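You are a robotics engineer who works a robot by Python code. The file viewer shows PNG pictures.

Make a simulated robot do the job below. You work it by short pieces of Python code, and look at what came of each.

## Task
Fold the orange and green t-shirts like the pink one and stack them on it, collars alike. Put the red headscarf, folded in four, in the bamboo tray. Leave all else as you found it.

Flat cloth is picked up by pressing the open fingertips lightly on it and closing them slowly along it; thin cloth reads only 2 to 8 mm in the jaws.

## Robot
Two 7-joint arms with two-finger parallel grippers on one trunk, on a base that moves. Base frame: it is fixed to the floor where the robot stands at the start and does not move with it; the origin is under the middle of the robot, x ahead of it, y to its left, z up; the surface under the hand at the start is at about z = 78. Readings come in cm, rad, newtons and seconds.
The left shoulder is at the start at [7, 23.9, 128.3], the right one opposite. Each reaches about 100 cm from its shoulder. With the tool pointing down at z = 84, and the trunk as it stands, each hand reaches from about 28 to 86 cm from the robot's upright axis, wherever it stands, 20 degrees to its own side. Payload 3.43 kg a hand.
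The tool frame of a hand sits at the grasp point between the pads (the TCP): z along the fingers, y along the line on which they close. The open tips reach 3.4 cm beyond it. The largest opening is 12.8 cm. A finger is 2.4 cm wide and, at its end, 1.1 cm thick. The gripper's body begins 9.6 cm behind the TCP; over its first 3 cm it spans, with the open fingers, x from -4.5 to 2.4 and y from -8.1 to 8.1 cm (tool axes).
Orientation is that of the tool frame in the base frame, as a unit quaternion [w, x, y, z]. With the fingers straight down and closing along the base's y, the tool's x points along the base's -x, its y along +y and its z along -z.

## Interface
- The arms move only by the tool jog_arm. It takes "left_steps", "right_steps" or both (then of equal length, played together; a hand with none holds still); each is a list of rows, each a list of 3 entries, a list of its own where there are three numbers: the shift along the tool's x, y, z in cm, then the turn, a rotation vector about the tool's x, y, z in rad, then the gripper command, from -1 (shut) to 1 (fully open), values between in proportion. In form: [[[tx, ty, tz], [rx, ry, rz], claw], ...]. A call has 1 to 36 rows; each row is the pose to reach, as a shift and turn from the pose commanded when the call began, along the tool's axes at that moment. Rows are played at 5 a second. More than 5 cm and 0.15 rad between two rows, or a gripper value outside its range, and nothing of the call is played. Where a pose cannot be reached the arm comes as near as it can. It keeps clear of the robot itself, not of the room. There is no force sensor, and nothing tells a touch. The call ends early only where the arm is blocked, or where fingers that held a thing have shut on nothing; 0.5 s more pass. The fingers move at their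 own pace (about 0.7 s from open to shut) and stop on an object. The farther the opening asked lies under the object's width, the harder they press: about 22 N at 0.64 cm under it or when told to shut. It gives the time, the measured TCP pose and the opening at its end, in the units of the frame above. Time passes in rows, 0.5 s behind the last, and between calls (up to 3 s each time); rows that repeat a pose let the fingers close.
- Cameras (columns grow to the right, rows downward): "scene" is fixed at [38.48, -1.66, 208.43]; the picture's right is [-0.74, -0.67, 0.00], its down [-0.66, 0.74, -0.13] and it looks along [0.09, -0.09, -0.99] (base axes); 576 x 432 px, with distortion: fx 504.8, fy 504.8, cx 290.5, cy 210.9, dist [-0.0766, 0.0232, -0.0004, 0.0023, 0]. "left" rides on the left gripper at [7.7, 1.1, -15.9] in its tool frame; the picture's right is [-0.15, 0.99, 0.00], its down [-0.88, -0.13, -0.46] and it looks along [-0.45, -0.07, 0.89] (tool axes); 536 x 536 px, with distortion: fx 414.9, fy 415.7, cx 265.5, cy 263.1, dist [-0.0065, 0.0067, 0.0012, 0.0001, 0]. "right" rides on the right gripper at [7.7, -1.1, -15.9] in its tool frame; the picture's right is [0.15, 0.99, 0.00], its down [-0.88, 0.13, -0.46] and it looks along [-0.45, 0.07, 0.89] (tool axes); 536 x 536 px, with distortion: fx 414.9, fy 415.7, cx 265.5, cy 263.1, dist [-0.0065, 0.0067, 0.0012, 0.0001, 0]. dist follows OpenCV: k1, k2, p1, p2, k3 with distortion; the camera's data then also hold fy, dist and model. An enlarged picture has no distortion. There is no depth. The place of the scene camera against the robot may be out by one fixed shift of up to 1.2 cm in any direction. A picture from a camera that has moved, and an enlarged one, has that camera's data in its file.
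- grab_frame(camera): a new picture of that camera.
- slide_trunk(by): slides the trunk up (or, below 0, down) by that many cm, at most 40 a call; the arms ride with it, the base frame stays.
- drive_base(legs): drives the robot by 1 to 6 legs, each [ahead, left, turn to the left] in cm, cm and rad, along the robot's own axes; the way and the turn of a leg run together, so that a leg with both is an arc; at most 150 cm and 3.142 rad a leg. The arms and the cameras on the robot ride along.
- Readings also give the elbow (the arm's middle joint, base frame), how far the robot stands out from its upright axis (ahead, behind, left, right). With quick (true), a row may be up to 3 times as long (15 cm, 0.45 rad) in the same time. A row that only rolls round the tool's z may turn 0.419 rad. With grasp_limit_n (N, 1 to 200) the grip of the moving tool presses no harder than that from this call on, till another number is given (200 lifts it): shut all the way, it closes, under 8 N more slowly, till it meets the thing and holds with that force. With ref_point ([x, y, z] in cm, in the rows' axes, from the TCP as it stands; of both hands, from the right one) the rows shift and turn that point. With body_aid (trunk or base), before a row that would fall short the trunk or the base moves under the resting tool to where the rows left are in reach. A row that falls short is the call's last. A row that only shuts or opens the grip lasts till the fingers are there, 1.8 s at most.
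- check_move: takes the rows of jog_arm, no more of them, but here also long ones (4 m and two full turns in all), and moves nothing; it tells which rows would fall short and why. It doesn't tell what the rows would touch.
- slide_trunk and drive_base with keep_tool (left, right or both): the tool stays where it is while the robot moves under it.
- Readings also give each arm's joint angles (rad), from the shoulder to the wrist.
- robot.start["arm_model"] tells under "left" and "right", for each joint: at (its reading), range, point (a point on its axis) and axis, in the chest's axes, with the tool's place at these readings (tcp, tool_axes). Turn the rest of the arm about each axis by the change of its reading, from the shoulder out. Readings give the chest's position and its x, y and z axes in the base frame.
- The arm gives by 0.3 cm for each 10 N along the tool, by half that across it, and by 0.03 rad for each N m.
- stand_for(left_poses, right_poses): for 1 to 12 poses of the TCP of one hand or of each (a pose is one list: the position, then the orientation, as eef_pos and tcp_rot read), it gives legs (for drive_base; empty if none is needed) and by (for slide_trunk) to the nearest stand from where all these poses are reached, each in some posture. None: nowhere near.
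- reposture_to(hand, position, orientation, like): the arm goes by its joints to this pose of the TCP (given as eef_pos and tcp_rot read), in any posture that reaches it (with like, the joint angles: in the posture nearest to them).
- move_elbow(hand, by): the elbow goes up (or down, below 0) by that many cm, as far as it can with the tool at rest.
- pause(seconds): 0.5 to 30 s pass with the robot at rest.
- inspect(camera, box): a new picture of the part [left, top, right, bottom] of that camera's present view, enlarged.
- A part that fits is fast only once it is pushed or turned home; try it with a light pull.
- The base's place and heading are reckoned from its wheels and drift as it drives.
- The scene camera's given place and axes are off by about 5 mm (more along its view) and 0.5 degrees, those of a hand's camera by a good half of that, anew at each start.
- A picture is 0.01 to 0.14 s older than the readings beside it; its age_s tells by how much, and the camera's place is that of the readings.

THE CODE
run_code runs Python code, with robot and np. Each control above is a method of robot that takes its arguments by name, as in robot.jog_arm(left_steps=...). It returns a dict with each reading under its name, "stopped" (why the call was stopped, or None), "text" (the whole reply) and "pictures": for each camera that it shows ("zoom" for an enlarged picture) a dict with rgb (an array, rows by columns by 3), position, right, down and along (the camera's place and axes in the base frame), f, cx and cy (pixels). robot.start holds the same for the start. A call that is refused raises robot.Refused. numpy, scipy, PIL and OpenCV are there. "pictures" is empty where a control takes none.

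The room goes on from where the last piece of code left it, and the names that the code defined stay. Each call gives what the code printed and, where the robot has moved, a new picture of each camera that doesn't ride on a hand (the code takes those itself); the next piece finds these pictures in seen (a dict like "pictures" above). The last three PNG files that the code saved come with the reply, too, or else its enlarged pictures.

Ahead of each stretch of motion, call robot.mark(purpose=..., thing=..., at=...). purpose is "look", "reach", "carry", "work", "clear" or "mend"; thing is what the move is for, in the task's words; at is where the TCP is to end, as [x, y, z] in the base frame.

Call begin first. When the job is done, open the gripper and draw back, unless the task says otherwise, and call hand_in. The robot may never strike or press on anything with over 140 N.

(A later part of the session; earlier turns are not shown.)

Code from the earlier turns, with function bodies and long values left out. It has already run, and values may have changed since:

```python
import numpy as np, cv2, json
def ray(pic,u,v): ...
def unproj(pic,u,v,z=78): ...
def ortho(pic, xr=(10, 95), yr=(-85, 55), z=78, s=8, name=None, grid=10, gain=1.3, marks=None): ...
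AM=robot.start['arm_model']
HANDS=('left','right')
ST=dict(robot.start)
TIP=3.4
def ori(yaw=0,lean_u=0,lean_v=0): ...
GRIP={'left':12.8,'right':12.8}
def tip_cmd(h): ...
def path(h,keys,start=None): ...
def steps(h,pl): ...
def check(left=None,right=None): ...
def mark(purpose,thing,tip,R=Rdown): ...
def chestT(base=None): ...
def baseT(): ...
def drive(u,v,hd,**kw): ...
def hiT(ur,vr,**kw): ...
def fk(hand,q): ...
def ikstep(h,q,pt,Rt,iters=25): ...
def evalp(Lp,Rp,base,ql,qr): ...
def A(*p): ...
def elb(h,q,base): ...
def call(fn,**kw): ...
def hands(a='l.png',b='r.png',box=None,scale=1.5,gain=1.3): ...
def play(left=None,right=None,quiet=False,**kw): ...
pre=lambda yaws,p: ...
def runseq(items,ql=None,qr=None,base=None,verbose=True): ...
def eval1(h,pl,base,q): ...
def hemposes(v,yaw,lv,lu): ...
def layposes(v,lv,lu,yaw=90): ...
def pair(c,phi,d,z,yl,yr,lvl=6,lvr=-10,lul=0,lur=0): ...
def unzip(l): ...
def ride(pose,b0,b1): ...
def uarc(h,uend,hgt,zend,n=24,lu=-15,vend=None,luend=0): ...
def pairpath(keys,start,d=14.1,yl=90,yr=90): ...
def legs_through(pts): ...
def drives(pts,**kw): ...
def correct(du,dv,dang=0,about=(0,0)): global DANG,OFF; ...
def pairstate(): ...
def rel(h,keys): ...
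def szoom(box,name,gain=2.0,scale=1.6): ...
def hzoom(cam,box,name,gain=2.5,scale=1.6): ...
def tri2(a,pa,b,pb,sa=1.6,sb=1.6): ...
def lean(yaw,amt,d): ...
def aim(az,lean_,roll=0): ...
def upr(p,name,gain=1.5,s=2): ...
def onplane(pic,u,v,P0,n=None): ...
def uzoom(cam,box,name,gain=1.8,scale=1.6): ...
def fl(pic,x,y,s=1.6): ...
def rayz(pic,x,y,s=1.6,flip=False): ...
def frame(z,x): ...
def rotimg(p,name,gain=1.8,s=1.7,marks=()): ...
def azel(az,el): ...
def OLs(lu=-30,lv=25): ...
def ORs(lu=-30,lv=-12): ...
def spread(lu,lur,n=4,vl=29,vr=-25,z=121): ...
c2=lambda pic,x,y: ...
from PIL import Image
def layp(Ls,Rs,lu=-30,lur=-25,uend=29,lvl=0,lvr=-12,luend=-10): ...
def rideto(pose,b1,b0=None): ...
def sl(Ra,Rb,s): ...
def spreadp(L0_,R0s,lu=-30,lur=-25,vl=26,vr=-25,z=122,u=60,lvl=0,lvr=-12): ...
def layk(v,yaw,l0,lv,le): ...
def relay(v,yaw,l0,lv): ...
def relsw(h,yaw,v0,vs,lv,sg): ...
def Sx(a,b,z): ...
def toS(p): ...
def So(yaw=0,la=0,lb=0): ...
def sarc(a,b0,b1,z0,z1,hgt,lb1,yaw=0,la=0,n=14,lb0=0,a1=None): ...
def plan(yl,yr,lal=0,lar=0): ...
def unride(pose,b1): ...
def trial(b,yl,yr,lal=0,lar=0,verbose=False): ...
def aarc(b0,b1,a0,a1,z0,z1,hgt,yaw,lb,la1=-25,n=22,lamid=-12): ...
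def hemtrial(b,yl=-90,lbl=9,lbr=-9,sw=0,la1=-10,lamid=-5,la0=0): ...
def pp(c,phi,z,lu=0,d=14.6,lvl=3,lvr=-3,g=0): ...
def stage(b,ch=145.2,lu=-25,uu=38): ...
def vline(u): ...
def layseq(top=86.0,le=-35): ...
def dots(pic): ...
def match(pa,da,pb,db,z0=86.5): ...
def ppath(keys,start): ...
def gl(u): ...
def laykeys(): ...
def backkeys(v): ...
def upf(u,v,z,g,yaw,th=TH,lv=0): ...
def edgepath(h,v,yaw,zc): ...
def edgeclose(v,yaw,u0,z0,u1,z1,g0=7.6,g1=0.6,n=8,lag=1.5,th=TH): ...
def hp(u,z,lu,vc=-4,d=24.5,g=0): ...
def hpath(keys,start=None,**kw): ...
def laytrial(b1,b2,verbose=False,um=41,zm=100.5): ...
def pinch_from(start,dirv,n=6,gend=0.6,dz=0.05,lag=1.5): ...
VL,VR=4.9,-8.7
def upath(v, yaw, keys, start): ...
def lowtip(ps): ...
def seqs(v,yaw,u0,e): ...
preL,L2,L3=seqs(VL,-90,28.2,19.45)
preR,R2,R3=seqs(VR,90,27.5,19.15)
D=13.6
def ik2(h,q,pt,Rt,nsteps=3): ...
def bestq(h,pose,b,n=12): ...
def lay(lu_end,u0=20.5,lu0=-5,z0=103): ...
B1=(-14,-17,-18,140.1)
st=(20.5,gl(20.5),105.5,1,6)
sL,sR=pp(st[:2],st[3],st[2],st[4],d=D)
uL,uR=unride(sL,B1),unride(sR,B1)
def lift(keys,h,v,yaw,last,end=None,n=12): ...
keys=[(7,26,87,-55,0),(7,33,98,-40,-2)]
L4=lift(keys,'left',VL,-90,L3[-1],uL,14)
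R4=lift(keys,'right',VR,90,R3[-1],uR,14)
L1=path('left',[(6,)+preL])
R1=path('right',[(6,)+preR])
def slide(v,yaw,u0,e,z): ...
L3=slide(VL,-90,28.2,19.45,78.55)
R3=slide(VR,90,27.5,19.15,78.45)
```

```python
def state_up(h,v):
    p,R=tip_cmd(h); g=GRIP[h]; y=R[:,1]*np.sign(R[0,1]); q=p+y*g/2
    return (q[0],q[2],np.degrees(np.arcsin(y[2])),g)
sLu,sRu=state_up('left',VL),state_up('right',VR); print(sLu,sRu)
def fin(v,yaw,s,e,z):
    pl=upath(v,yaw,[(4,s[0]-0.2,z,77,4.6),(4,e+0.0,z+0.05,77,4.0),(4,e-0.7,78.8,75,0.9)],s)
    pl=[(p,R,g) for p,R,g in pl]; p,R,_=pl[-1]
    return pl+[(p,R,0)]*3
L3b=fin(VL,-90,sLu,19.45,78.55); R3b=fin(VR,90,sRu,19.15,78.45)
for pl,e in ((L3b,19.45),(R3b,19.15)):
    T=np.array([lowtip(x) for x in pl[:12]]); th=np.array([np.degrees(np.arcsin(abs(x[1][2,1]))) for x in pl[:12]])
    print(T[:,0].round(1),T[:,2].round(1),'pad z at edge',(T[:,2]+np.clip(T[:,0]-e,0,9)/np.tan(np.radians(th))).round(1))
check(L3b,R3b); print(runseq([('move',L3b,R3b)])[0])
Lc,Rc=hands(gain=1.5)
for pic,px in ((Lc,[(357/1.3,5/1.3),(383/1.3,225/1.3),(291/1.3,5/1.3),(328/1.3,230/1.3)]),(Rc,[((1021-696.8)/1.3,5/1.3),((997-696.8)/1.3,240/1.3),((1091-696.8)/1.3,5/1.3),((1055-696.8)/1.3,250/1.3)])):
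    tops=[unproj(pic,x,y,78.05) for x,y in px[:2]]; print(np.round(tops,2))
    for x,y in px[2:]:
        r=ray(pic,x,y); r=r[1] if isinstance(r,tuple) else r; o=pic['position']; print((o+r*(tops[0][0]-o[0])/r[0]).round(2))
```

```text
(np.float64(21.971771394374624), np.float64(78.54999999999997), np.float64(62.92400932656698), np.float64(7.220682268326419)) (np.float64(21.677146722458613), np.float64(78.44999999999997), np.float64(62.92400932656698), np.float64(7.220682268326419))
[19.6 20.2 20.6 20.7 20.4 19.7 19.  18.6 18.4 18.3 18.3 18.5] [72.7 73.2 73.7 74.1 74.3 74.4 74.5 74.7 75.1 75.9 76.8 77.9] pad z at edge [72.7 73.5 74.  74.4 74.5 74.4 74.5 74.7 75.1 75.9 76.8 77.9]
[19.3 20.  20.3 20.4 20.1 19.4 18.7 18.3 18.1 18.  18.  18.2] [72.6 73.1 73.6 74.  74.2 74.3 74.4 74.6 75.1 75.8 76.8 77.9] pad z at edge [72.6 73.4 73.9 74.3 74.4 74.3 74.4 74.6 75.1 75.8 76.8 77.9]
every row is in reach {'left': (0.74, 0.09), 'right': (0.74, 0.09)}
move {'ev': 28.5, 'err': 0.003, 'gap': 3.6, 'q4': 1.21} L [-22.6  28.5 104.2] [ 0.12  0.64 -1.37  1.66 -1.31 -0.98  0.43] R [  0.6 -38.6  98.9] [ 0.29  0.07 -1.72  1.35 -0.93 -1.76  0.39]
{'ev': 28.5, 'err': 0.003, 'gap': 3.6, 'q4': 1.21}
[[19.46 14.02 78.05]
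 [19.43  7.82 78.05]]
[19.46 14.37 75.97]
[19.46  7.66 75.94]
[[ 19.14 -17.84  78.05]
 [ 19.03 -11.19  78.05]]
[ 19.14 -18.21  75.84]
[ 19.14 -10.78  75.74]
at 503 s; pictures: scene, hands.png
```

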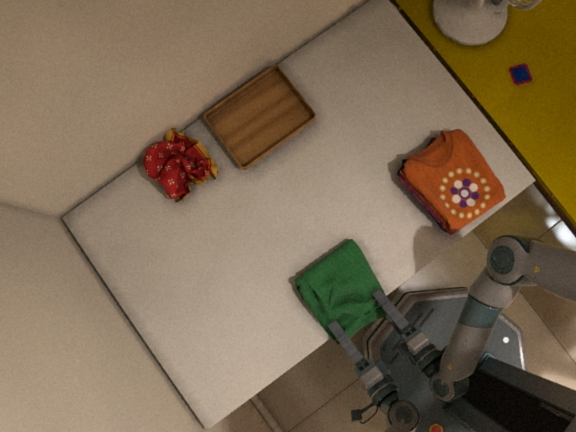

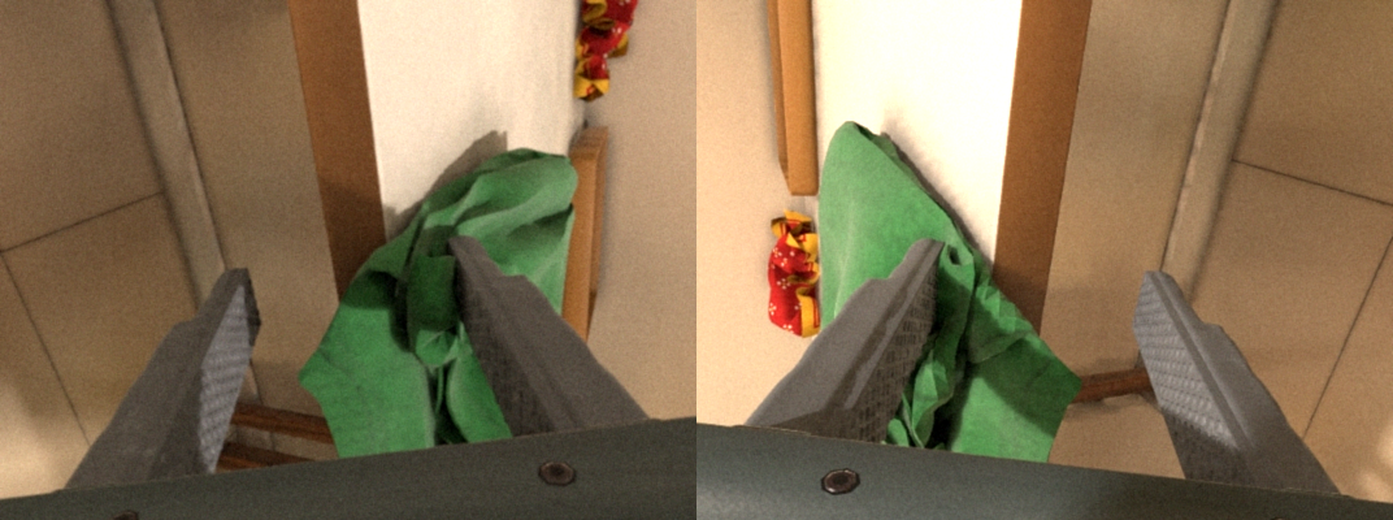

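```python
def fin(v,yaw,s,e,z):
    pl=upath(v,yaw,[(4,s[0]-0.2,z,77,4.6),(4,e+0.25,z+0.05,77,4.0),(4,e-0.25,78.75,75,0.9)],s)
    p,R,_=pl[-1]
    return pl+[(p,R,0)]*3
L3b=fin(VL,-90,sLu,19.45,78.55); R3b=fin(VR,90,sRu,19.1,78.45)
play(L3b,R3b); hands(gain=1.5); hiT((10,55),(-25,20),s=18,name='cur.png',gain=1.5)
```

```text
STOPPED time_s: 504.9
left_eef_pos: [18.79, 0.84, 77.57]
left_tcp_rot: [0.489, 0.607, 0.488, 0.392]
left_opening: 4.35
left_joint angles: [0.14, 0.595, -1.384, 1.55, -1.401, -0.988, 0.543]
left_elbow: [-13.6, 30.6, 103.5]
right_eef_pos: [15.62, -12.17, 77.4]
right_tcp_rot: [0.396, -0.485, 0.608, -0.489]
right_opening: 4.27
right_joint angles: [0.45, -0.016, -2.026, 1.216, -0.658, -1.888, 0.634]
right_elbow: [-0.6, -34.7, 101.1]
left joints allow a turn about the tool's z of: [3.665, -2.443]
right joints allow a turn about the tool's z of: [2.618, -4.014]
trunk travel left (down, up): [-88.3, 5.7]
robot x, y, heading: [-25.67, -14.75, 0.023]
stands out: [49.0, 30.0, 53.0, 31.0]
chest position: [-25.12, -14.79, 140.24]
chest axes: [[0.9998, 0.0218, -0.0017], [-0.0218, 0.9998, -0.0011], [0.0017, 0.0011, 1.0]]
stopped in row 6 (left hand): the held thing left the tool; the commanded pose is now the measured one
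t 504.9 stopped stopped in row 6 (left hand): the held thing left the tool; the commanded pose is now the measured one base [-25.67, -14.75, 0.023] chest z 140.24
left tip [20.64  4.85 76.84] err [ 1.55 -0.05 -1.47] rot err 0.046 open 4.35 elbow [-20.7  27.  103.5] q [0.14, 0.595, -1.384, 1.55, -1.401, -0.988, 0.543]
right tip [20.33 -8.53 76.69] err [ 1.59  0.17 -1.63] rot err 0.052 open 4.27 elbow [  6.  -34.  101.1] q [0.45, -0.016, -2.026, 1.216, -0.658, -1.888, 0.634]
at 506 s; pictures: scene, hands.png, cur.png
```

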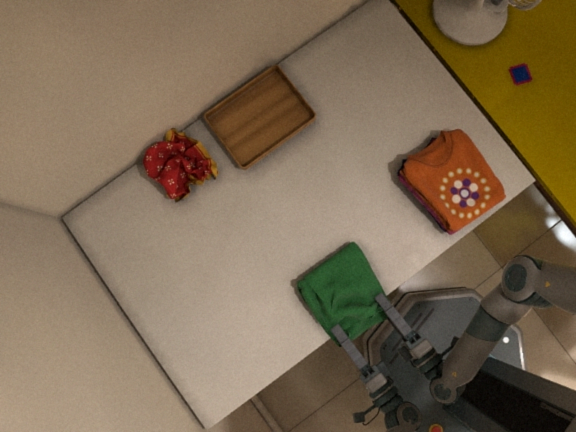

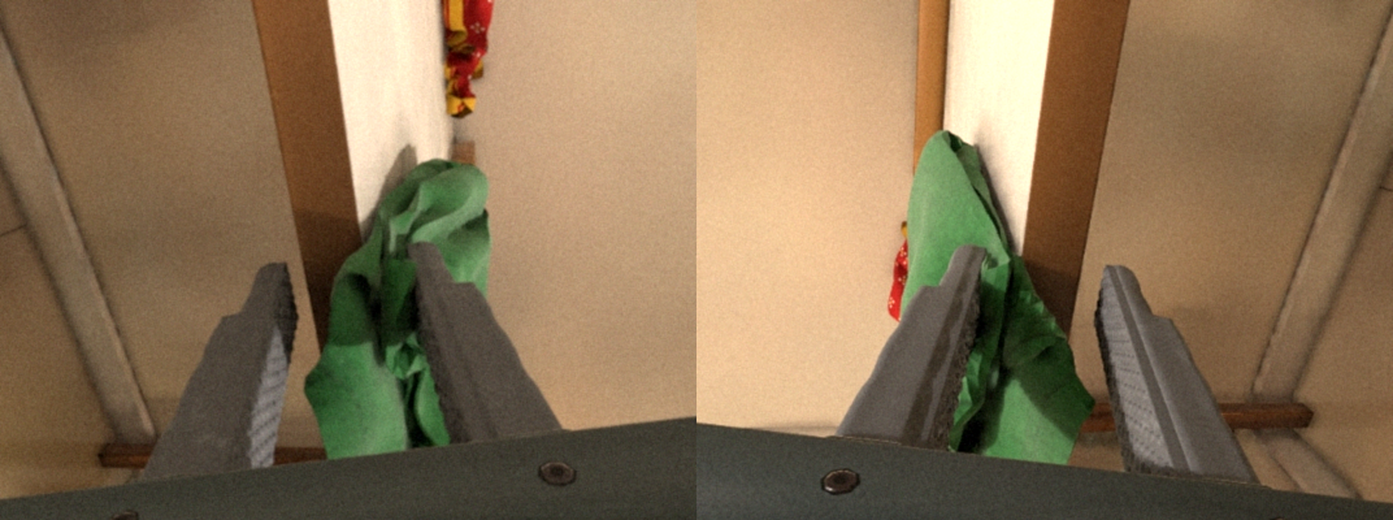

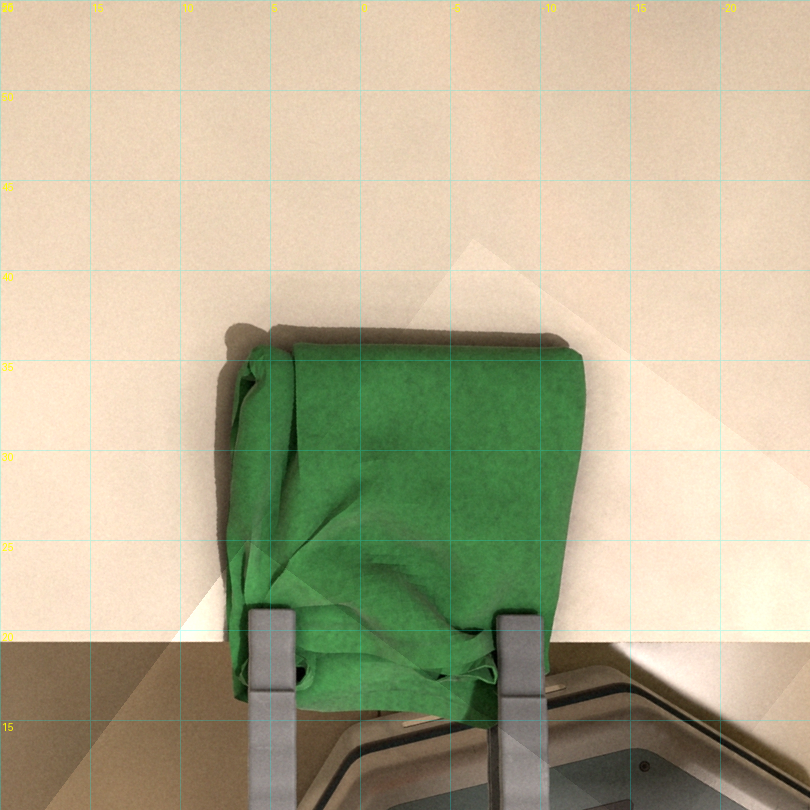

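```python
GRIP['left']=4.3; GRIP['right']=4.3
sLu,sRu=state_up('left',VL),state_up('right',VR); print(np.round(sLu,2),np.round(sRu,2))
def fin2(v,yaw,s,e,z):
    pl=upath(v,yaw,[(1,s[0]-0.1,z,77.5,4.3),(3,e+0.25,z,77.5,4.0),(4,e-0.25,78.75,75,0.9)],s)
    p,R,_=pl[-1]
    return pl+[(p,R,0)]*3
L3c=fin2(VL,-90,sLu,19.45,78.7); R3c=fin2(VR,90,sRu,19.1,78.55)
print(np.array([lowtip(x) for x in L3c])[:,[0,2]].round(1).T)
play(L3c,R3c); hands(gain=1.5); hiT((10,55),(-25,20),s=18,name='cur.png',gain=1.5)
```

```text
[21.1  78.94 77.65  4.3 ] [20.78 78.79 77.94  4.3 ]
[[20.1 19.7 19.2 18.8 18.7 18.7 18.8 19.  19.1 19.1 19.1]
 [74.5 74.5 74.6 74.8 75.2 75.8 76.8 77.9 78.3 78.3 78.3]]
t 508.4 stopped None base [-25.67, -14.75, 0.021] chest z 140.25
left tip [19.09  4.83 78.46] err [ 0.   -0.07  0.14] rot err 0.005 open 0.95 elbow [-21.9  28.5 104.4] q [0.117, 0.642, -1.375, 1.667, -1.323, -0.986, 0.438]
right tip [18.69 -8.68 78.32] err [-0.04  0.02  0.  ] rot err 0.003 open 0.78 elbow [  2.5 -37.9  99.3] q [0.325, 0.059, -1.796, 1.349, -0.874, -1.812, 0.429]
at 508 s; pictures: scene, hands.png, cur.png
```

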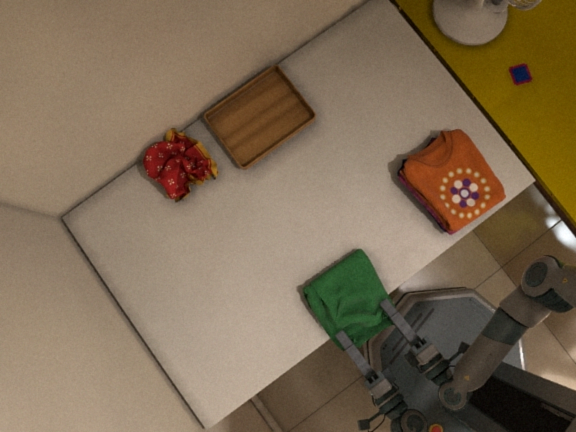

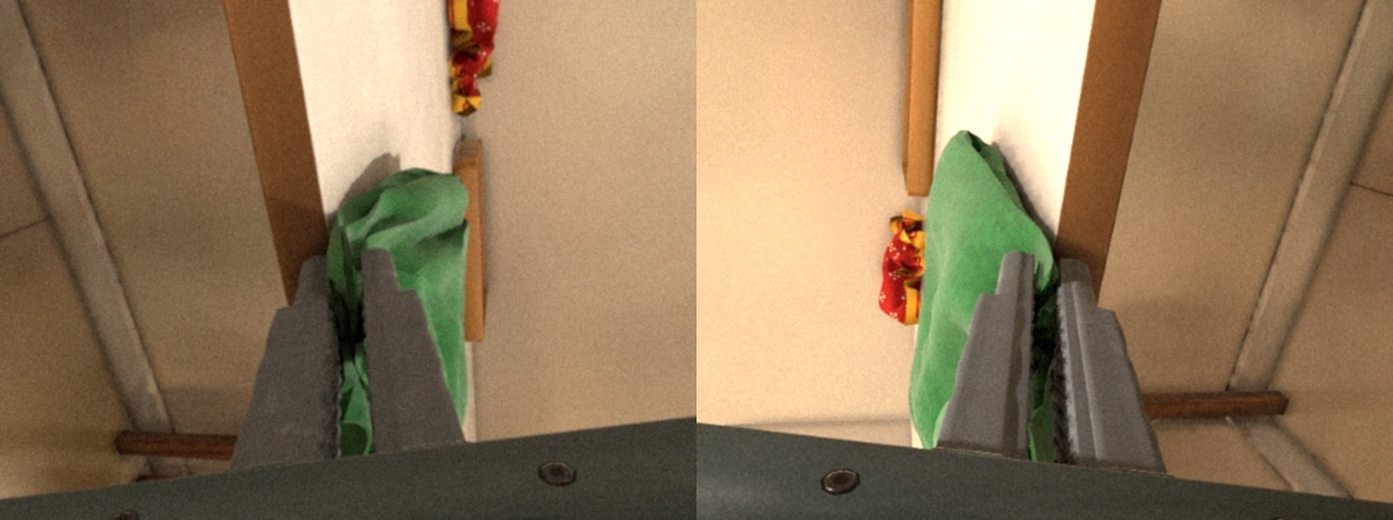

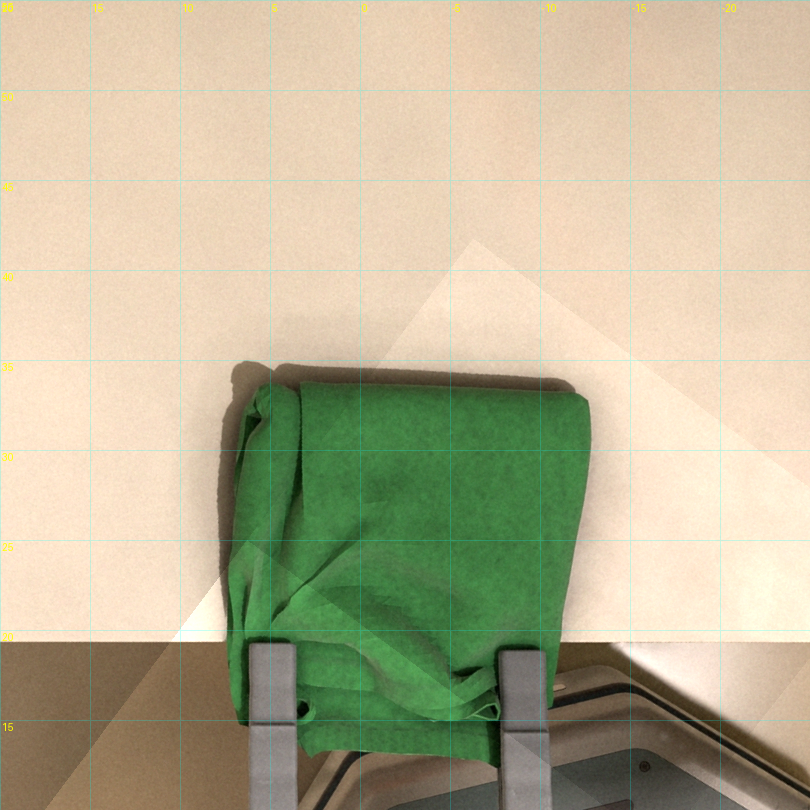

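```python
pl_,pr_=tip_cmd('left')[0],tip_cmd('right')[0]
L4=path('left',[(3,A(19.2,VL,81.3),ori(-90,-72,0),0),(5,A(24,VL,88.5),ori(-90,-58,0),0),(8,A(33,VL-3,99.5),ori(-90,-35,0),0)])
R4=path('right',[(3,A(18.9,VR,81.3),ori(90,-72,0),0),(5,A(23.9,VR,88.5),ori(90,-58,0),0),(8,A(33,VR-3,99.5),ori(90,-35,0),0)])
check(L4,R4)
mark('carry','green t-shirt',A(37.2,-34.3,86.3),ori(-90,22,0))
play(L4,R4); hands(gain=1.5); hiT((10,55),(-25,20),s=18,name='cur.png',gain=1.5)
```

```text
every row is in reach {'left': (2.14, 0.05), 'right': (2.16, 0.05)}
t 512.4 stopped None base [-25.67, -14.75, 0.023] chest z 140.22
left tip [33.11  1.86 99.36] err [ 0.11 -0.04 -0.14] rot err 0.003 open 0.92 elbow [  1.6  30.8 114.7] q [0.806, 0.548, -1.199, 2.149, 0.428, -1.566, -0.487]
right tip [ 33.14 -11.71  99.37] err [ 0.14 -0.01 -0.13] rot err 0.004 open 0.73 elbow [  8.8 -37.8 101.8] q [0.408, 0.072, -0.812, 2.1, -0.199, -2.007, -0.639]
at 513 s; pictures: scene, hands.png, cur.png
```

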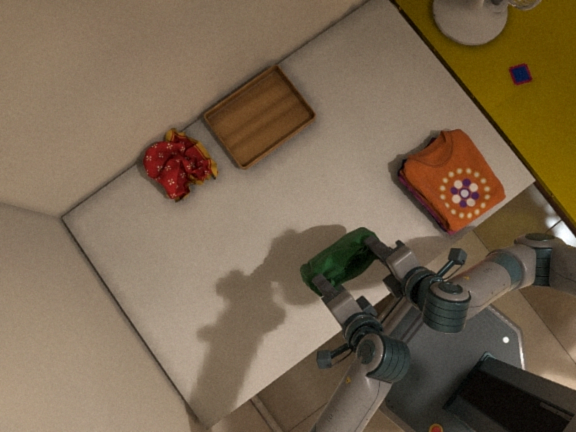

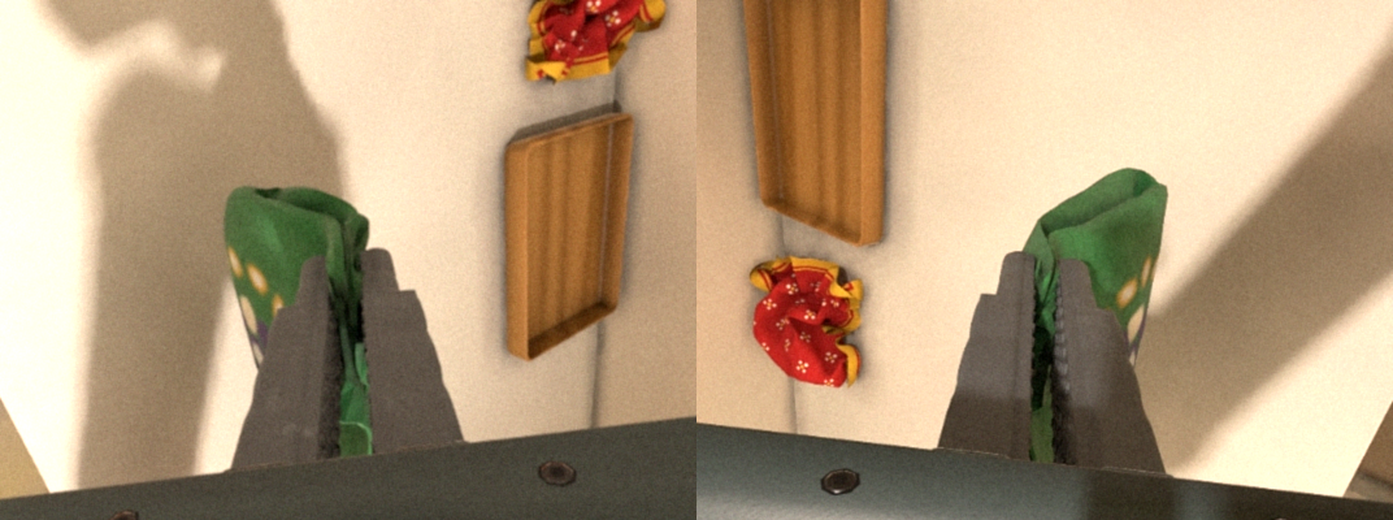

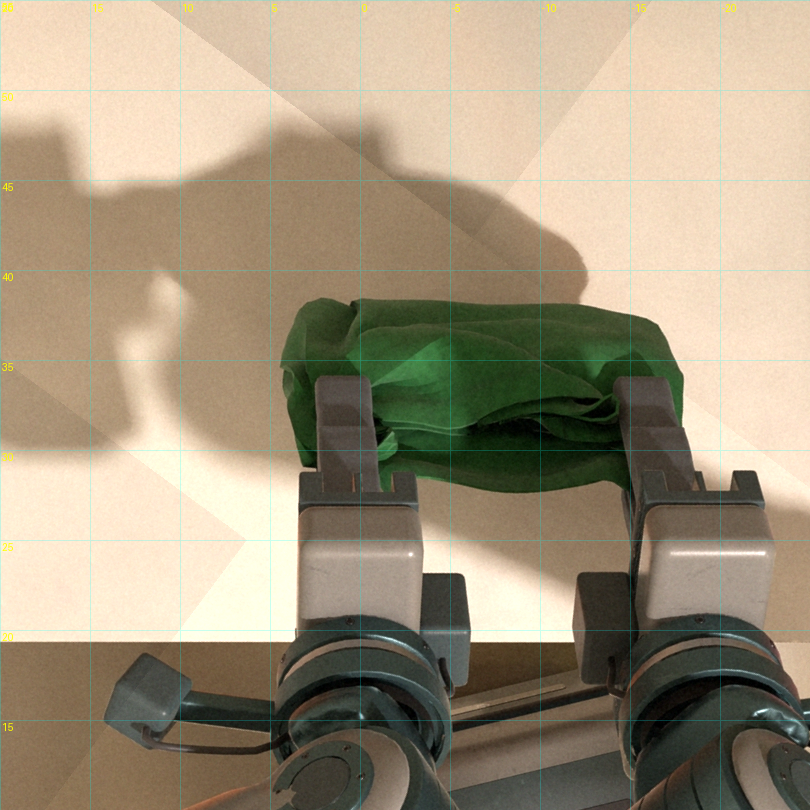

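```python
import copy
AM0=copy.deepcopy(AM)
for h in HANDS:
    r=np.array(AM[h]['range'],float); r[5]=[-2.0,2.0]; AM[h]['range']=r
b0=baseT()+(140.2,)
def swcurve(h,q,b,n=30,sgn=1):
    rg=np.array(AM[h]['range']).copy(); AM[h]['range']=rg+np.array([-0.5,0.5]); out=[]; q=np.array(q,float)
    p0,R0_,_,_=fk(h,q); prev=None
    for i in range(n):
        pp_,RR,pts,ax=fk(h,q); J=np.vstack([np.cross(ax,pp_-pts).T/30,ax.T]); nn=np.linalg.svd(J)[2][-1]
        if prev is None: nn*=np.sign((elb(h,q+0.05*nn,b)-elb(h,q,b))[1]*(1 if h=='left' else -1))*sgn
        else: nn*=np.sign(nn@prev)
        prev=nn; q,_=ikstep(h,q+0.12*nn,p0,R0_); out.append(q)
    AM[h]['range']=rg
    return out
for q in swcurve('right',ST['right_joint angles'],b0)[::2]: print(elb('right',q,b0),q.round(2))
```

```text
[  9.8 -38.8 102.7] [ 0.45  0.11 -0.86  2.1  -0.14 -2.02 -0.56]
[ 13.1 -40.6 104.7] [ 0.54  0.18 -0.97  2.1  -0.03 -2.03 -0.42]
[ 16.4 -42.1 107.1] [ 0.63  0.23 -1.08  2.1   0.08 -2.03 -0.27]
[ 19.4 -43.2 109.8] [ 0.73  0.28 -1.19  2.1   0.19 -2.01 -0.13]
[ 22.2 -43.8 112.9] [ 0.83  0.31 -1.31  2.1   0.29 -1.98  0.01]
[ 24.7 -44.  116.4] [ 0.94  0.33 -1.43  2.1   0.39 -1.93  0.15]
[ 27.  -43.8 120.1] [ 1.06  0.34 -1.56  2.1   0.48 -1.88  0.27]
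[ 28.9 -43.  124. ] [ 1.17  0.33 -1.69  2.1   0.56 -1.81  0.4 ]
[ 30.3 -41.8 128.2] [ 1.29  0.31 -1.83  2.1   0.63 -1.73  0.52]
[ 31.3 -40.1 132.4] [ 1.41  0.27 -1.96  2.1   0.7  -1.64  0.63]
[ 31.8 -37.9 136.7] [ 1.52  0.22 -2.09  2.1   0.75 -1.54  0.74]
[ 31.6 -35.1 140.9] [ 1.63  0.15 -2.21  2.1   0.8  -1.43  0.85]
[ 30.8 -31.9 144.8] [ 1.72  0.07 -2.33  2.1   0.83 -1.32  0.96]
[ 29.3 -28.4 148.3] [ 1.81 -0.03 -2.45  2.1   0.86 -1.2   1.07]
[ 27.1 -24.5 151.2] [ 1.89 -0.13 -2.55  2.1   0.87 -1.07  1.19]
at 513 s; pictures: none, as the robot has not moved
```

```python
c,C=chestT(b0)
for (u,v,z,lu) in [(33,-11.7,99.4,-35),(36,-14,99.4,-35),(36,-18,99.4,-36),(33,-18,99,-40),(38,-14,100,-35),(33,-11.7,98,-38)]:
    R=ori(90,lu,0); q,e=ikstep('right',np.array(ST['right_joint angles']),C.T@(A(u,v,z)-TIP*R[:,2]-c),C.T@R)
    qs=np.array(swcurve('right',q,b0,16)); print((u,v,z,lu),round(e,3),q.round(2),qs[:,5].min().round(3))
```

```text
(33, -11.7, 99.4, -35) 0.001 [ 0.41  0.08 -0.8   2.08 -0.18 -1.99 -0.64] -2.008
(36, -14, 99.4, -35) 0.0 [ 0.43  0.12 -0.73  2.06 -0.13 -1.94 -0.67] -1.954
(36, -18, 99.4, -36) 0.0 [ 0.39  0.2  -0.7   2.14 -0.1  -1.93 -0.68] -1.937
(33, -18, 99, -40) 0.0 [ 0.33  0.23 -0.79  2.21 -0.21 -1.91 -0.63] -1.949
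(38, -14, 100, -35) 0.0 [ 0.46  0.12 -0.71  2.02 -0.1  -1.93 -0.69] -1.935
(33, -11.7, 98, -38) 0.0 [ 0.38  0.1  -0.84  2.07 -0.24 -1.92 -0.61] -1.955
at 513 s; pictures: none, as the robot has not moved
```

```python
for h in HANDS:
    r=np.array(AM[h]['range'],float); r[5]=[-1.97,1.97]; AM[h]['range']=r
L5=path('left',[(5,A(37,VL-9,100.5),ori(-90,-36,0),0)]); R5=path('right',[(5,A(37,VR-9,100.5),ori(90,-36,0),0)])
m,ql,qr=evalp(L5,R5,b0,ST['left_joint angles'],ST['right_joint angles']); print(m,ql.round(2),qr.round(2),elb('left',ql,b0),elb('right',qr,b0))
def upto(h,q,b,z):
    for q2 in swcurve(h,q,b,40):
        if elb(h,q2,b)[2]>=z: return q2
    return q2
for B1 in [(-14,-17,-18,140.1),(-17,-18,-15,140.1)]:
  uL,uR=unride(sL,B1),unride(sR,B1)
  L6=path('left',[(14,)+uL],start=L5[-1]); R6=path('right',[(14,)+uR],start=R5[-1])
  Ly,Ry=lay(22,lu0=6,z0=105.5)
  for zl,zr in ((None,132),(126,132),(134,138)):
    qr2=upto('right',qr,b0,zr); ql2=ql if zl is None else upto('left',ql,b0,zl)
    m0=evalp([L5[-1]],[R5[-1]],b0,ql2,qr2)[0]
    m,ql3,qr3=evalp(L6,R6,b0,ql2,qr2); m2,ql4,qr4=evalp(Ly,Ry,B1,ql3,qr3)
    print(B1,zl,zr,m0,m,m2,'\n   ',ql3.round(2),qr3.round(2),elb('left',ql3,B1),elb('right',qr3,B1),'\n   ',ql4.round(2),qr4.round(2),elb('left',ql4,B1),elb('right',qr4,B1))
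```

```text
{'ev': 29.6, 'err': 0.002, 'gap': 3.6, 'q4': 1.99} [ 0.86  0.37 -1.22  1.99  0.41 -1.58 -0.49] [ 0.39  0.15 -0.63  2.12 -0.14 -1.94 -0.77] [  5.8  25.  114.5] [  8.3 -41.3 101.8]
(-14, -17, -18, 140.1) None 132 {'ev': 25.0, 'err': 0.001, 'gap': 3.6, 'q4': 1.99} {'ev': 24.0, 'err': 0.003, 'gap': 3.6, 'q4': 2.01} {'ev': 0.4, 'err': 0.002, 'gap': 5.3, 'q4': 0.82} 
    [ 0.98  0.13 -1.21  2.09  1.22 -1.97  0.54] [ 1.66  0.76 -1.95  2.23  1.55 -1.28 -0.46] [ 34.9  -5.1 117.4] [  7.8 -77.9 142.2] 
    [ 0.97  0.16 -1.18  1.08  1.25 -1.6  -0.43] [ 1.3   0.15 -1.93  0.82  1.81 -1.4  -1.25] [ 35.1  -3.5 117.1] [ 22.8 -57.5 127.9]
(-14, -17, -18, 140.1) 126 132 {'ev': 28.0, 'err': 0.001, 'gap': 3.6, 'q4': 1.99} {'ev': 27.3, 'err': 0.003, 'gap': 3.6, 'q4': 2.01} {'ev': 0.9, 'err': 0.002, 'gap': 5.3, 'q4': 0.82} 
    [ 1.11  0.16 -1.34  2.09  1.3  -1.82  0.59] [ 1.66  0.76 -1.95  2.23  1.55 -1.28 -0.46] [ 37.6  -4.4 121.9] [  7.8 -77.9 142.2] 
    [ 1.03  0.18 -1.32  1.08  1.37 -1.52 -0.41] [ 1.3   0.15 -1.93  0.82  1.81 -1.4  -1.25] [ 36.3  -3.1 119. ] [ 22.8 -57.5 127.9]
(-14, -17, -18, 140.1) 134 138 {'ev': 26.8, 'err': 0.001, 'gap': 3.6, 'q4': 1.99} {'ev': 26.2, 'err': 0.003, 'gap': 3.6, 'q4': 2.01} {'ev': 0.4, 'err': 0.003, 'gap': 5.3, 'q4': 0.82} 
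    [ 1.4   0.19 -1.63  2.09  1.43 -1.47  0.67] [ 1.88  0.66 -2.24  2.23  1.62 -1.04 -0.46] [ 41.1  -4.5 132.7] [  9.8 -75.3 149.3] 
    [ 1.17  0.2  -1.63  1.08  1.63 -1.34 -0.39] [ 1.37  0.12 -2.13  0.82  2.   -1.31 -1.28] [ 38.6  -3.4 123.6] [ 23.7 -56.7 130.1]
(-17, -18, -15, 140.1) None 132 {'ev': 25.0, 'err': 0.001, 'gap': 3.6, 'q4': 1.99} {'ev': 24.0, 'err': 0.003, 'gap': 3.6, 'q4': 2.0} {'ev': -0.0, 'err': 0.003, 'gap': 5.3, 'q4': 0.69} 
    [ 0.99  0.12 -1.18  2.03  1.22 -1.97  0.42] [ 1.66  0.77 -1.93  2.19  1.57 -1.28 -0.46] [ 31.4  -3.7 117.7] [  7.7 -77.8 142. ] 
    [ 1.01  0.07 -1.18  0.88  1.24 -1.6  -0.57] [ 1.29  0.13 -1.91  0.69  1.83 -1.42 -1.31] [ 31.3  -6.2 118.6] [ 22.  -55.6 127.3]
(-17, -18, -15, 140.1) 126 132 {'ev': 28.0, 'err': 0.001, 'gap': 3.6, 'q4': 1.99} {'ev': 27.3, 'err': 0.003, 'gap': 3.6, 'q4': 2.0} {'ev': 0.8, 'err': 0.003, 'gap': 5.3, 'q4': 0.69} 
    [ 1.14  0.17 -1.35  2.03  1.32 -1.78  0.48] [ 1.66  0.77 -1.93  2.19  1.57 -1.28 -0.46] [ 34.5  -2.6 123.1] [  7.7 -77.8 142. ] 
    [ 1.07  0.09 -1.34  0.88  1.39 -1.52 -0.55] [ 1.29  0.13 -1.91  0.69  1.83 -1.42 -1.31] [ 32.5  -5.8 120.5] [ 22.  -55.6 127.3]
(-17, -18, -15, 140.1) 134 138 {'ev': 26.8, 'err': 0.001, 'gap': 3.6, 'q4': 1.99} {'ev': 26.2, 'err': 0.003, 'gap': 3.6, 'q4': 2.0} {'ev': 0.4, 'err': 0.003, 'gap': 5.3, 'q4': 0.69} 
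    [ 1.42  0.19 -1.64  2.03  1.46 -1.45  0.55] [ 1.88  0.68 -2.23  2.19  1.64 -1.05 -0.47] [ 37.5  -2.6 133.7] [  9.5 -75.4 149. ] 
    [ 1.19  0.1  -1.64  0.88  1.66 -1.37 -0.54] [ 1.34  0.1  -2.11  0.69  2.02 -1.35 -1.34] [ 34.2  -5.9 124.1] [ 22.7 -55.  129. ]
at 513 s; pictures: none, as the robot has not moved
```

```python
B1=(-14,-17,-18,140.1)
play(L5,R5,quiet=True)
call('move_elbow',hand='right',by=28)
uL,uR=unride(sL,B1),unride(sR,B1)
L6=path('left',[(14,)+uL]); R6=path('right',[(14,)+uR])
check(L6,R6); Ly,Ry=lay(22,lu0=6,z0=105.5)
m,ql3,qr3=runseq([('move',L6,R6)]); print(evalp(Ly,Ry,B1,ql3,qr3)[0])
```

```text
t 517.5 stopped None base [-25.67, -14.75, 0.021] chest z 140.17
left tip [ 37.16  -4.19 100.24] err [0. 0. 0.] rot err 0.0 open 0.92 elbow [  6.5  25.1 114.2] q [0.857, 0.38, -1.22, 2.025, 0.4, -1.607, -0.478]
right tip [ 37.22 -17.72 100.3 ] err [0. 0. 0.] rot err 0.0 open 0.73 elbow [ 31.  -49.3 129.9] q [1.326, 0.483, -1.833, 2.15, 0.607, -1.644, 0.431]
every row is in reach {'left': (1.74, 0.065), 'right': (1.27, 0.066)}
move {'ev': 23.8, 'err': 0.003, 'gap': 3.5, 'q4': 2.0} L [ 12.7  15.9 117.5] [ 0.98  0.13 -1.21  2.09  1.22 -1.97  0.54] R [ 27.2 -61.3 138.3] [ 1.53  0.79 -1.77  2.23  1.53 -1.4  -0.46]
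{'ev': 0.4, 'err': 0.003, 'gap': 5.3, 'q4': 0.82}
at 518 s; pictures: scene
```

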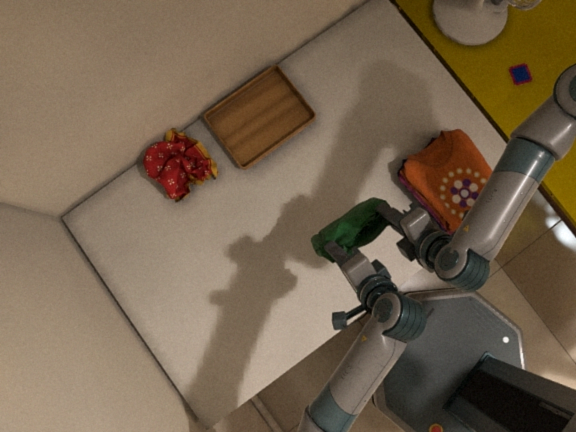

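```python
if play(L6,R6,quiet=True):
    drive(*B1[:3])
Lc,Rc=hands(gain=1.5); hiT((10,55),(-65,-20),s=18,name='cur.png',gain=1.5,z=84)
```

```text
t 524.9 stopped None base [-16.33, -14.42, -0.522] chest z 140.28
left tip [ 20.49 -34.11 105.52] err [0. 0. 0.] rot err 0.0 open 0.89 elbow [ 39.7  -4.  125.2] q [1.197, 0.187, -1.433, 2.142, 1.337, -1.712, 0.663]
right tip [ 20.72 -47.72 105.46] err [0. 0. 0.] rot err 0.0 open 0.7 elbow [  8.2 -78.6 138.1] q [1.522, 0.785, -1.765, 2.279, 1.506, -1.415, -0.403]
baseT [-13.7 -17.6 -17.6]
at 526 s; pictures: scene, hands.png, cur.png
```

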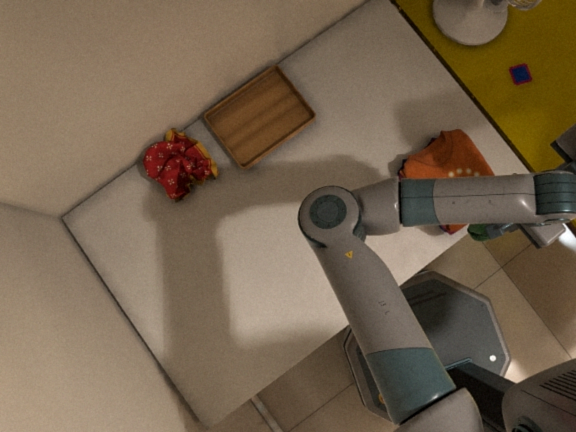

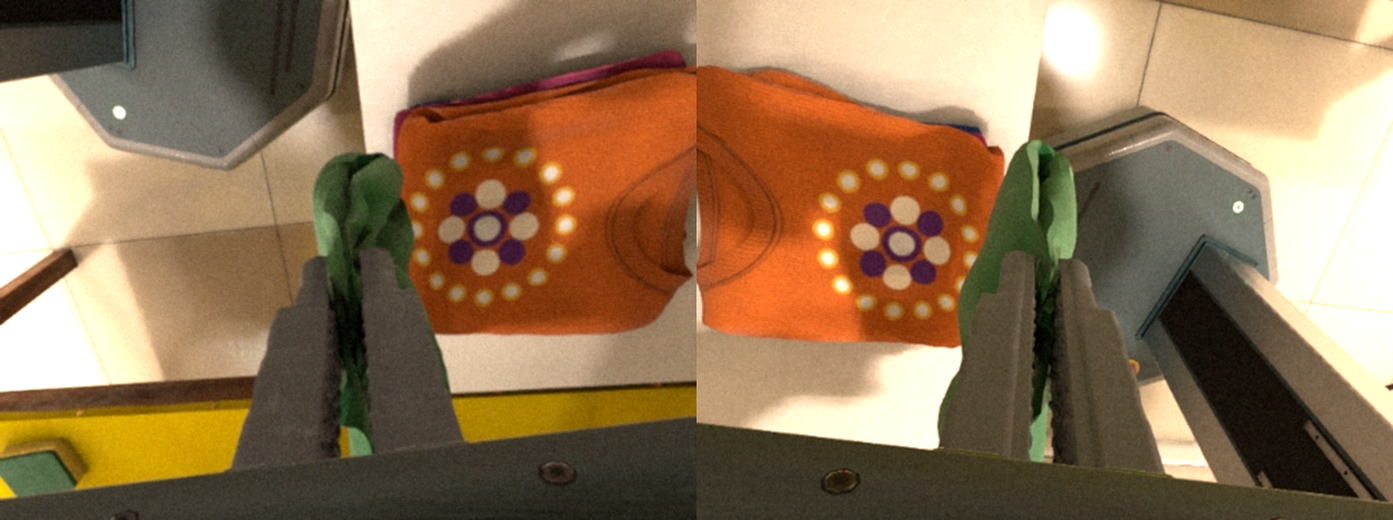

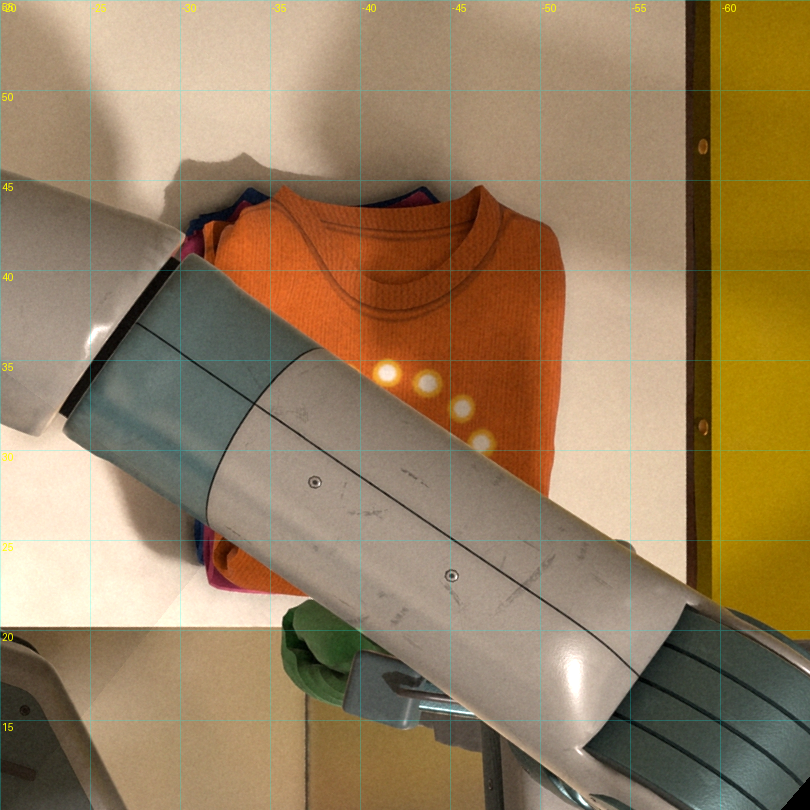

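```python
pL=(487.5/1.3,227.5/1.3); pR=((902-696.8)/1.3,243.5/1.3)
print(tri2(Lc,pL,Rc,pR), unproj(Lc,*pL,84.3),unproj(Rc,*pR,84.3))
print('top dot',tri2(Lc,(566/1.3,224/1.3),Rc,((824-696.8)/1.3,229/1.3)),tri2(Lc,(565/1.3,196/1.3),Rc,((824-696.8)/1.3,229/1.3)))
print('edge',[unproj(Lc,x/1.3,y/1.3,78.05).round(2) for x,y in ((350,5),(365,140))],[unproj(Rc,(x-696.8)/1.3,y/1.3,78.05).round(2) for x,y in ((1047,5),(1030,135))])
a=ortho(Lc,(14,50),(-58,-24),z=84.3,s=18,name='ol.png',grid=5,gain=1.4); b=ortho(Rc,(14,50),(-58,-24),z=84.3,s=18,name='or.png',grid=5,gain=1.4)
Image.fromarray(np.hstack([np.array(Image.open('ol.png')),np.array(Image.open('or.png'))])).save('o2.png')
import os; os.remove('ol.png'); os.remove('or.png')
```

```text
(array([ 24.69, -39.56,  89.15]), [11.58, 11.58]) [ 28.6  -39.52  84.3 ] [ 28.35 -40.91  84.3 ]
top dot (array([ 27.59, -39.84,  88.12]), [11.41, 11.41]) (array([ 27.66, -39.28,  88.15]), [11.77, 11.77])
edge [array([ 19.56, -23.9 ,  78.05]), array([ 19.61, -33.38,  78.05])] [array([ 19.47, -58.2 ,  78.05]), array([ 19.28, -49.11,  78.05])]
at 526 s; pictures: o2.png
```

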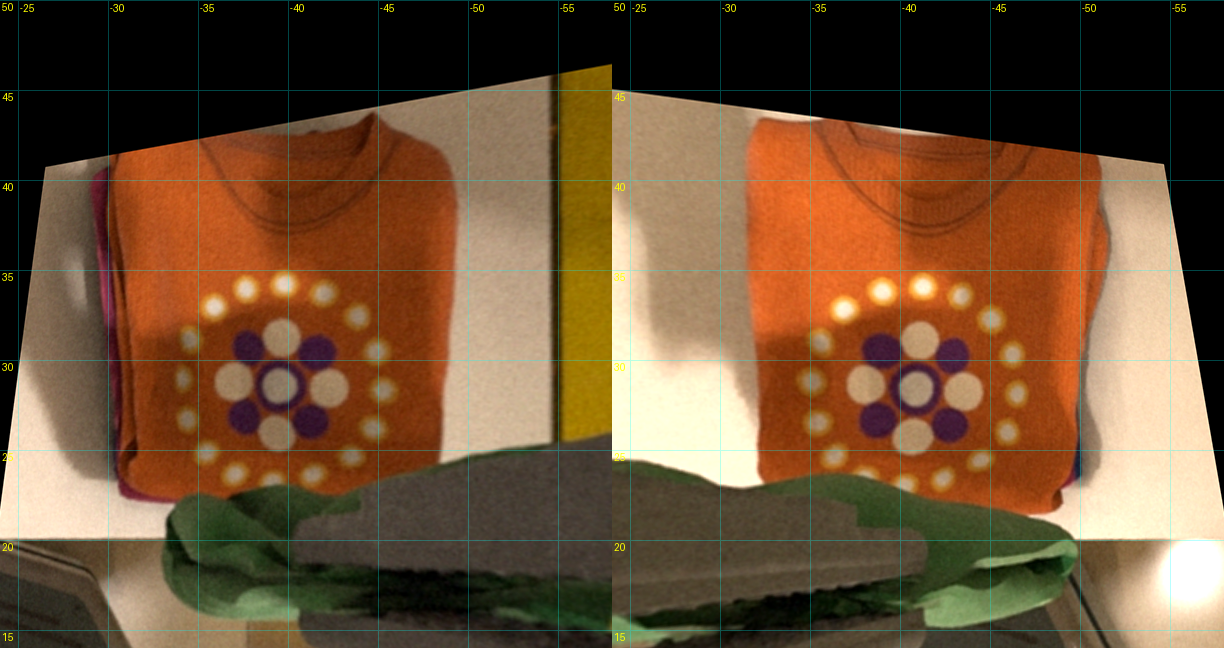

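```python
correct(0.1,-1.0)
pl_,pr_=tip_cmd('left')[0],tip_cmd('right')[0]; c_=(pl_+pr_)/2; ph=np.degrees(np.arctan2(-(pl_-pr_)[0],(pl_-pr_)[1])); print(c_,ph,np.linalg.norm(pl_-pr_))
st=(c_[0],c_[1],c_[2],ph,6)
keys=[(5,25.0,-40.9,100.6,-0.3,14),(3,28.8,-40.9,97.6,-0.3,20),(3,31.8,-40.9,94.4,-0.3,25),(3,34.5,-40.95,91.0,-0.3,28),(4,36.9,-41.0,86.6,-0.3,30)]
Ly,Ry=ppath(keys,st)
Lz,Rz_=ppath([(6,43,-41,88.5,-0.3,30)],keys[-1][1:])
check(Ly+Lz,Ry+Rz_); print(runseq([('move',Ly,Ry),('move',Lz,Rz_)])[0])
```

```text
[ 20.71 -41.91 105.49] 0.9874816952822437 13.611177210688691
every row is in reach {'left': (1.79, 0.036), 'right': (1.79, 0.036)}
move {'ev': 1.1, 'err': 0.003, 'gap': 5.3, 'q4': 0.89} L [ 36.2  -3.3 118.2] [ 1.01  0.2  -1.4   1.1   1.56 -1.53 -0.43] R [ 21.9 -59.8 125.1] [ 1.22  0.18 -1.83  0.89  1.77 -1.57 -1.17]
move {'ev': -3.8, 'err': 0.007, 'gap': 5.2, 'q4': 0.32} L [ 37.   -6.8 120.9] [ 1.08  0.13 -1.38  0.84  1.6  -1.59 -0.61] R [ 25.  -49.3 124.9] [ 1.21 -0.07 -1.82  0.32  1.78 -1.68 -1.48]
{'ev': 1.1, 'err': 0.007, 'gap': 5.2, 'q4': 0.32}
at 526 s; pictures: scene
```

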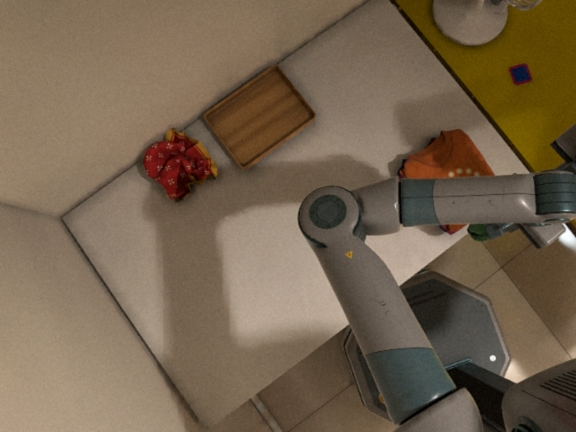

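```python
play(Ly[:14],Ry[:14]); Lc,Rc=hands(gain=1.5); hiT((10,55),(-65,-20),s=18,name='cur.png',gain=1.5,z=85)
```

```text
t 529.8 stopped None base [-16.33, -14.42, -0.522] chest z 140.24
left tip [ 34.55 -34.06  90.97] err [ 0.02  0.09 -0.03] rot err 0.002 open 0.89 elbow [ 37.6  -0.3 119.1] q [1.03, 0.276, -1.382, 1.381, 1.541, -1.545, -0.222]
right tip [ 34.47 -47.69  90.98] err [ 0.    0.06 -0.02] rot err 0.005 open 0.7 elbow [ 20.4 -65.7 128.4] q [1.299, 0.337, -1.81, 1.255, 1.749, -1.543, -0.958]
at 531 s; pictures: scene, hands.png, cur.png
```

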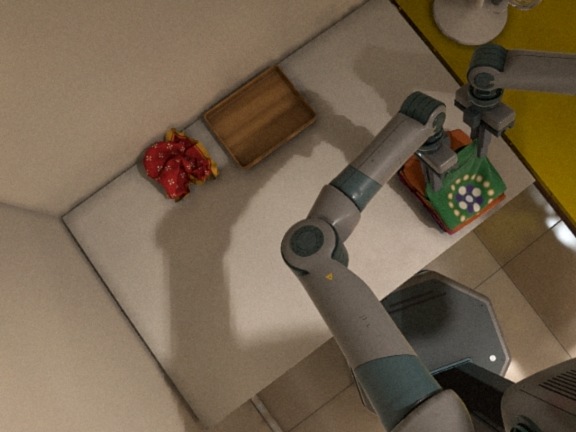

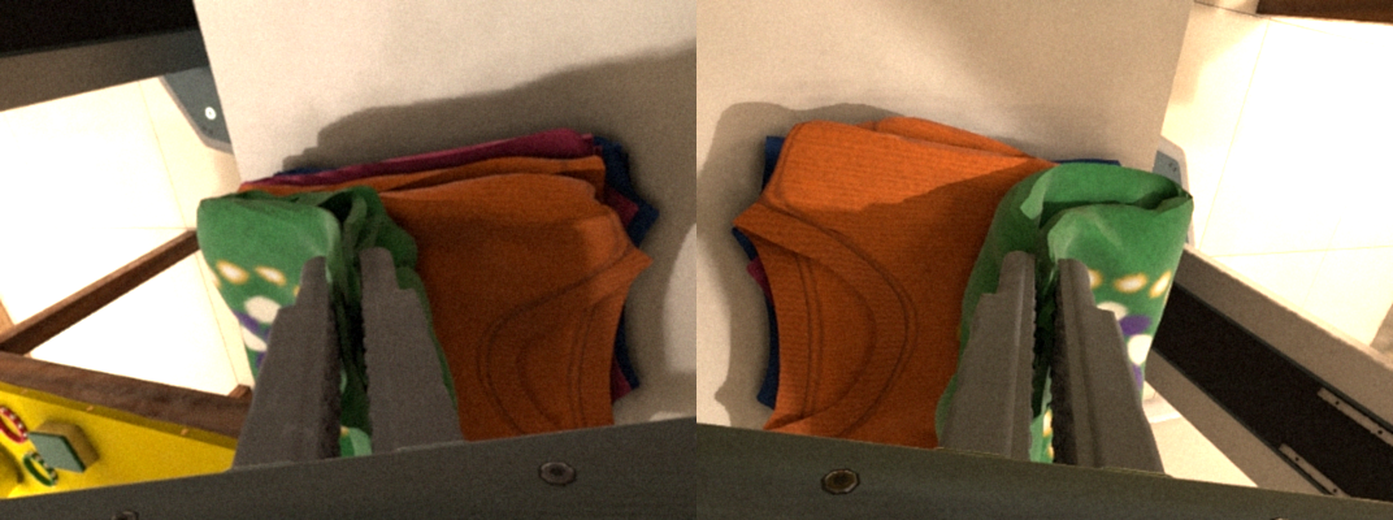

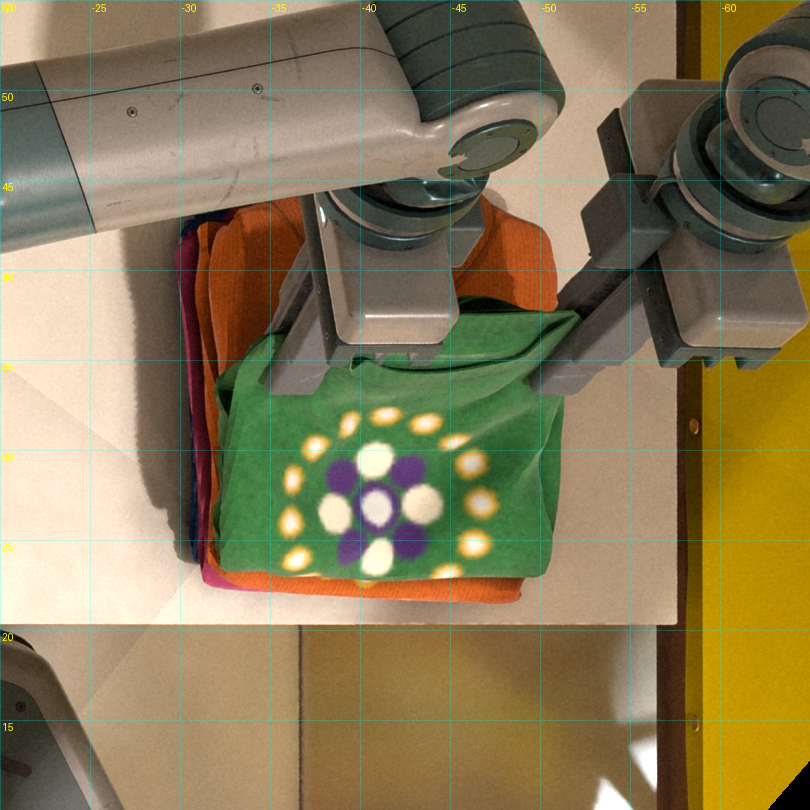

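```python
Ly2,Ry2=ppath([(5,37.4,-40.95,86.7,0.3,31)],keys[3][1:])
play(Ly2,Ry2); Lc,Rc=hands(gain=1.5); hiT((15,55),(-62,-22),s=20,name='cur.png',gain=1.5,z=86)
```

```text
t 533.4 stopped None base [-16.33, -14.42, -0.522] chest z 140.24
left tip [ 37.47 -34.21  86.68] err [ 0.11 -0.06 -0.02] rot err 0.003 open 0.89 elbow [ 36.5  -2.9 117.9] q [1.004, 0.206, -1.375, 1.112, 1.56, -1.543, -0.417]
right tip [ 37.51 -47.67  86.63] err [ 0.08  0.08 -0.07] rot err 0.003 open 0.7 elbow [ 22.5 -59.4 124.9] q [1.22, 0.178, -1.806, 0.887, 1.747, -1.599, -1.173]
at 533 s; pictures: scene, hands.png, cur.png
```

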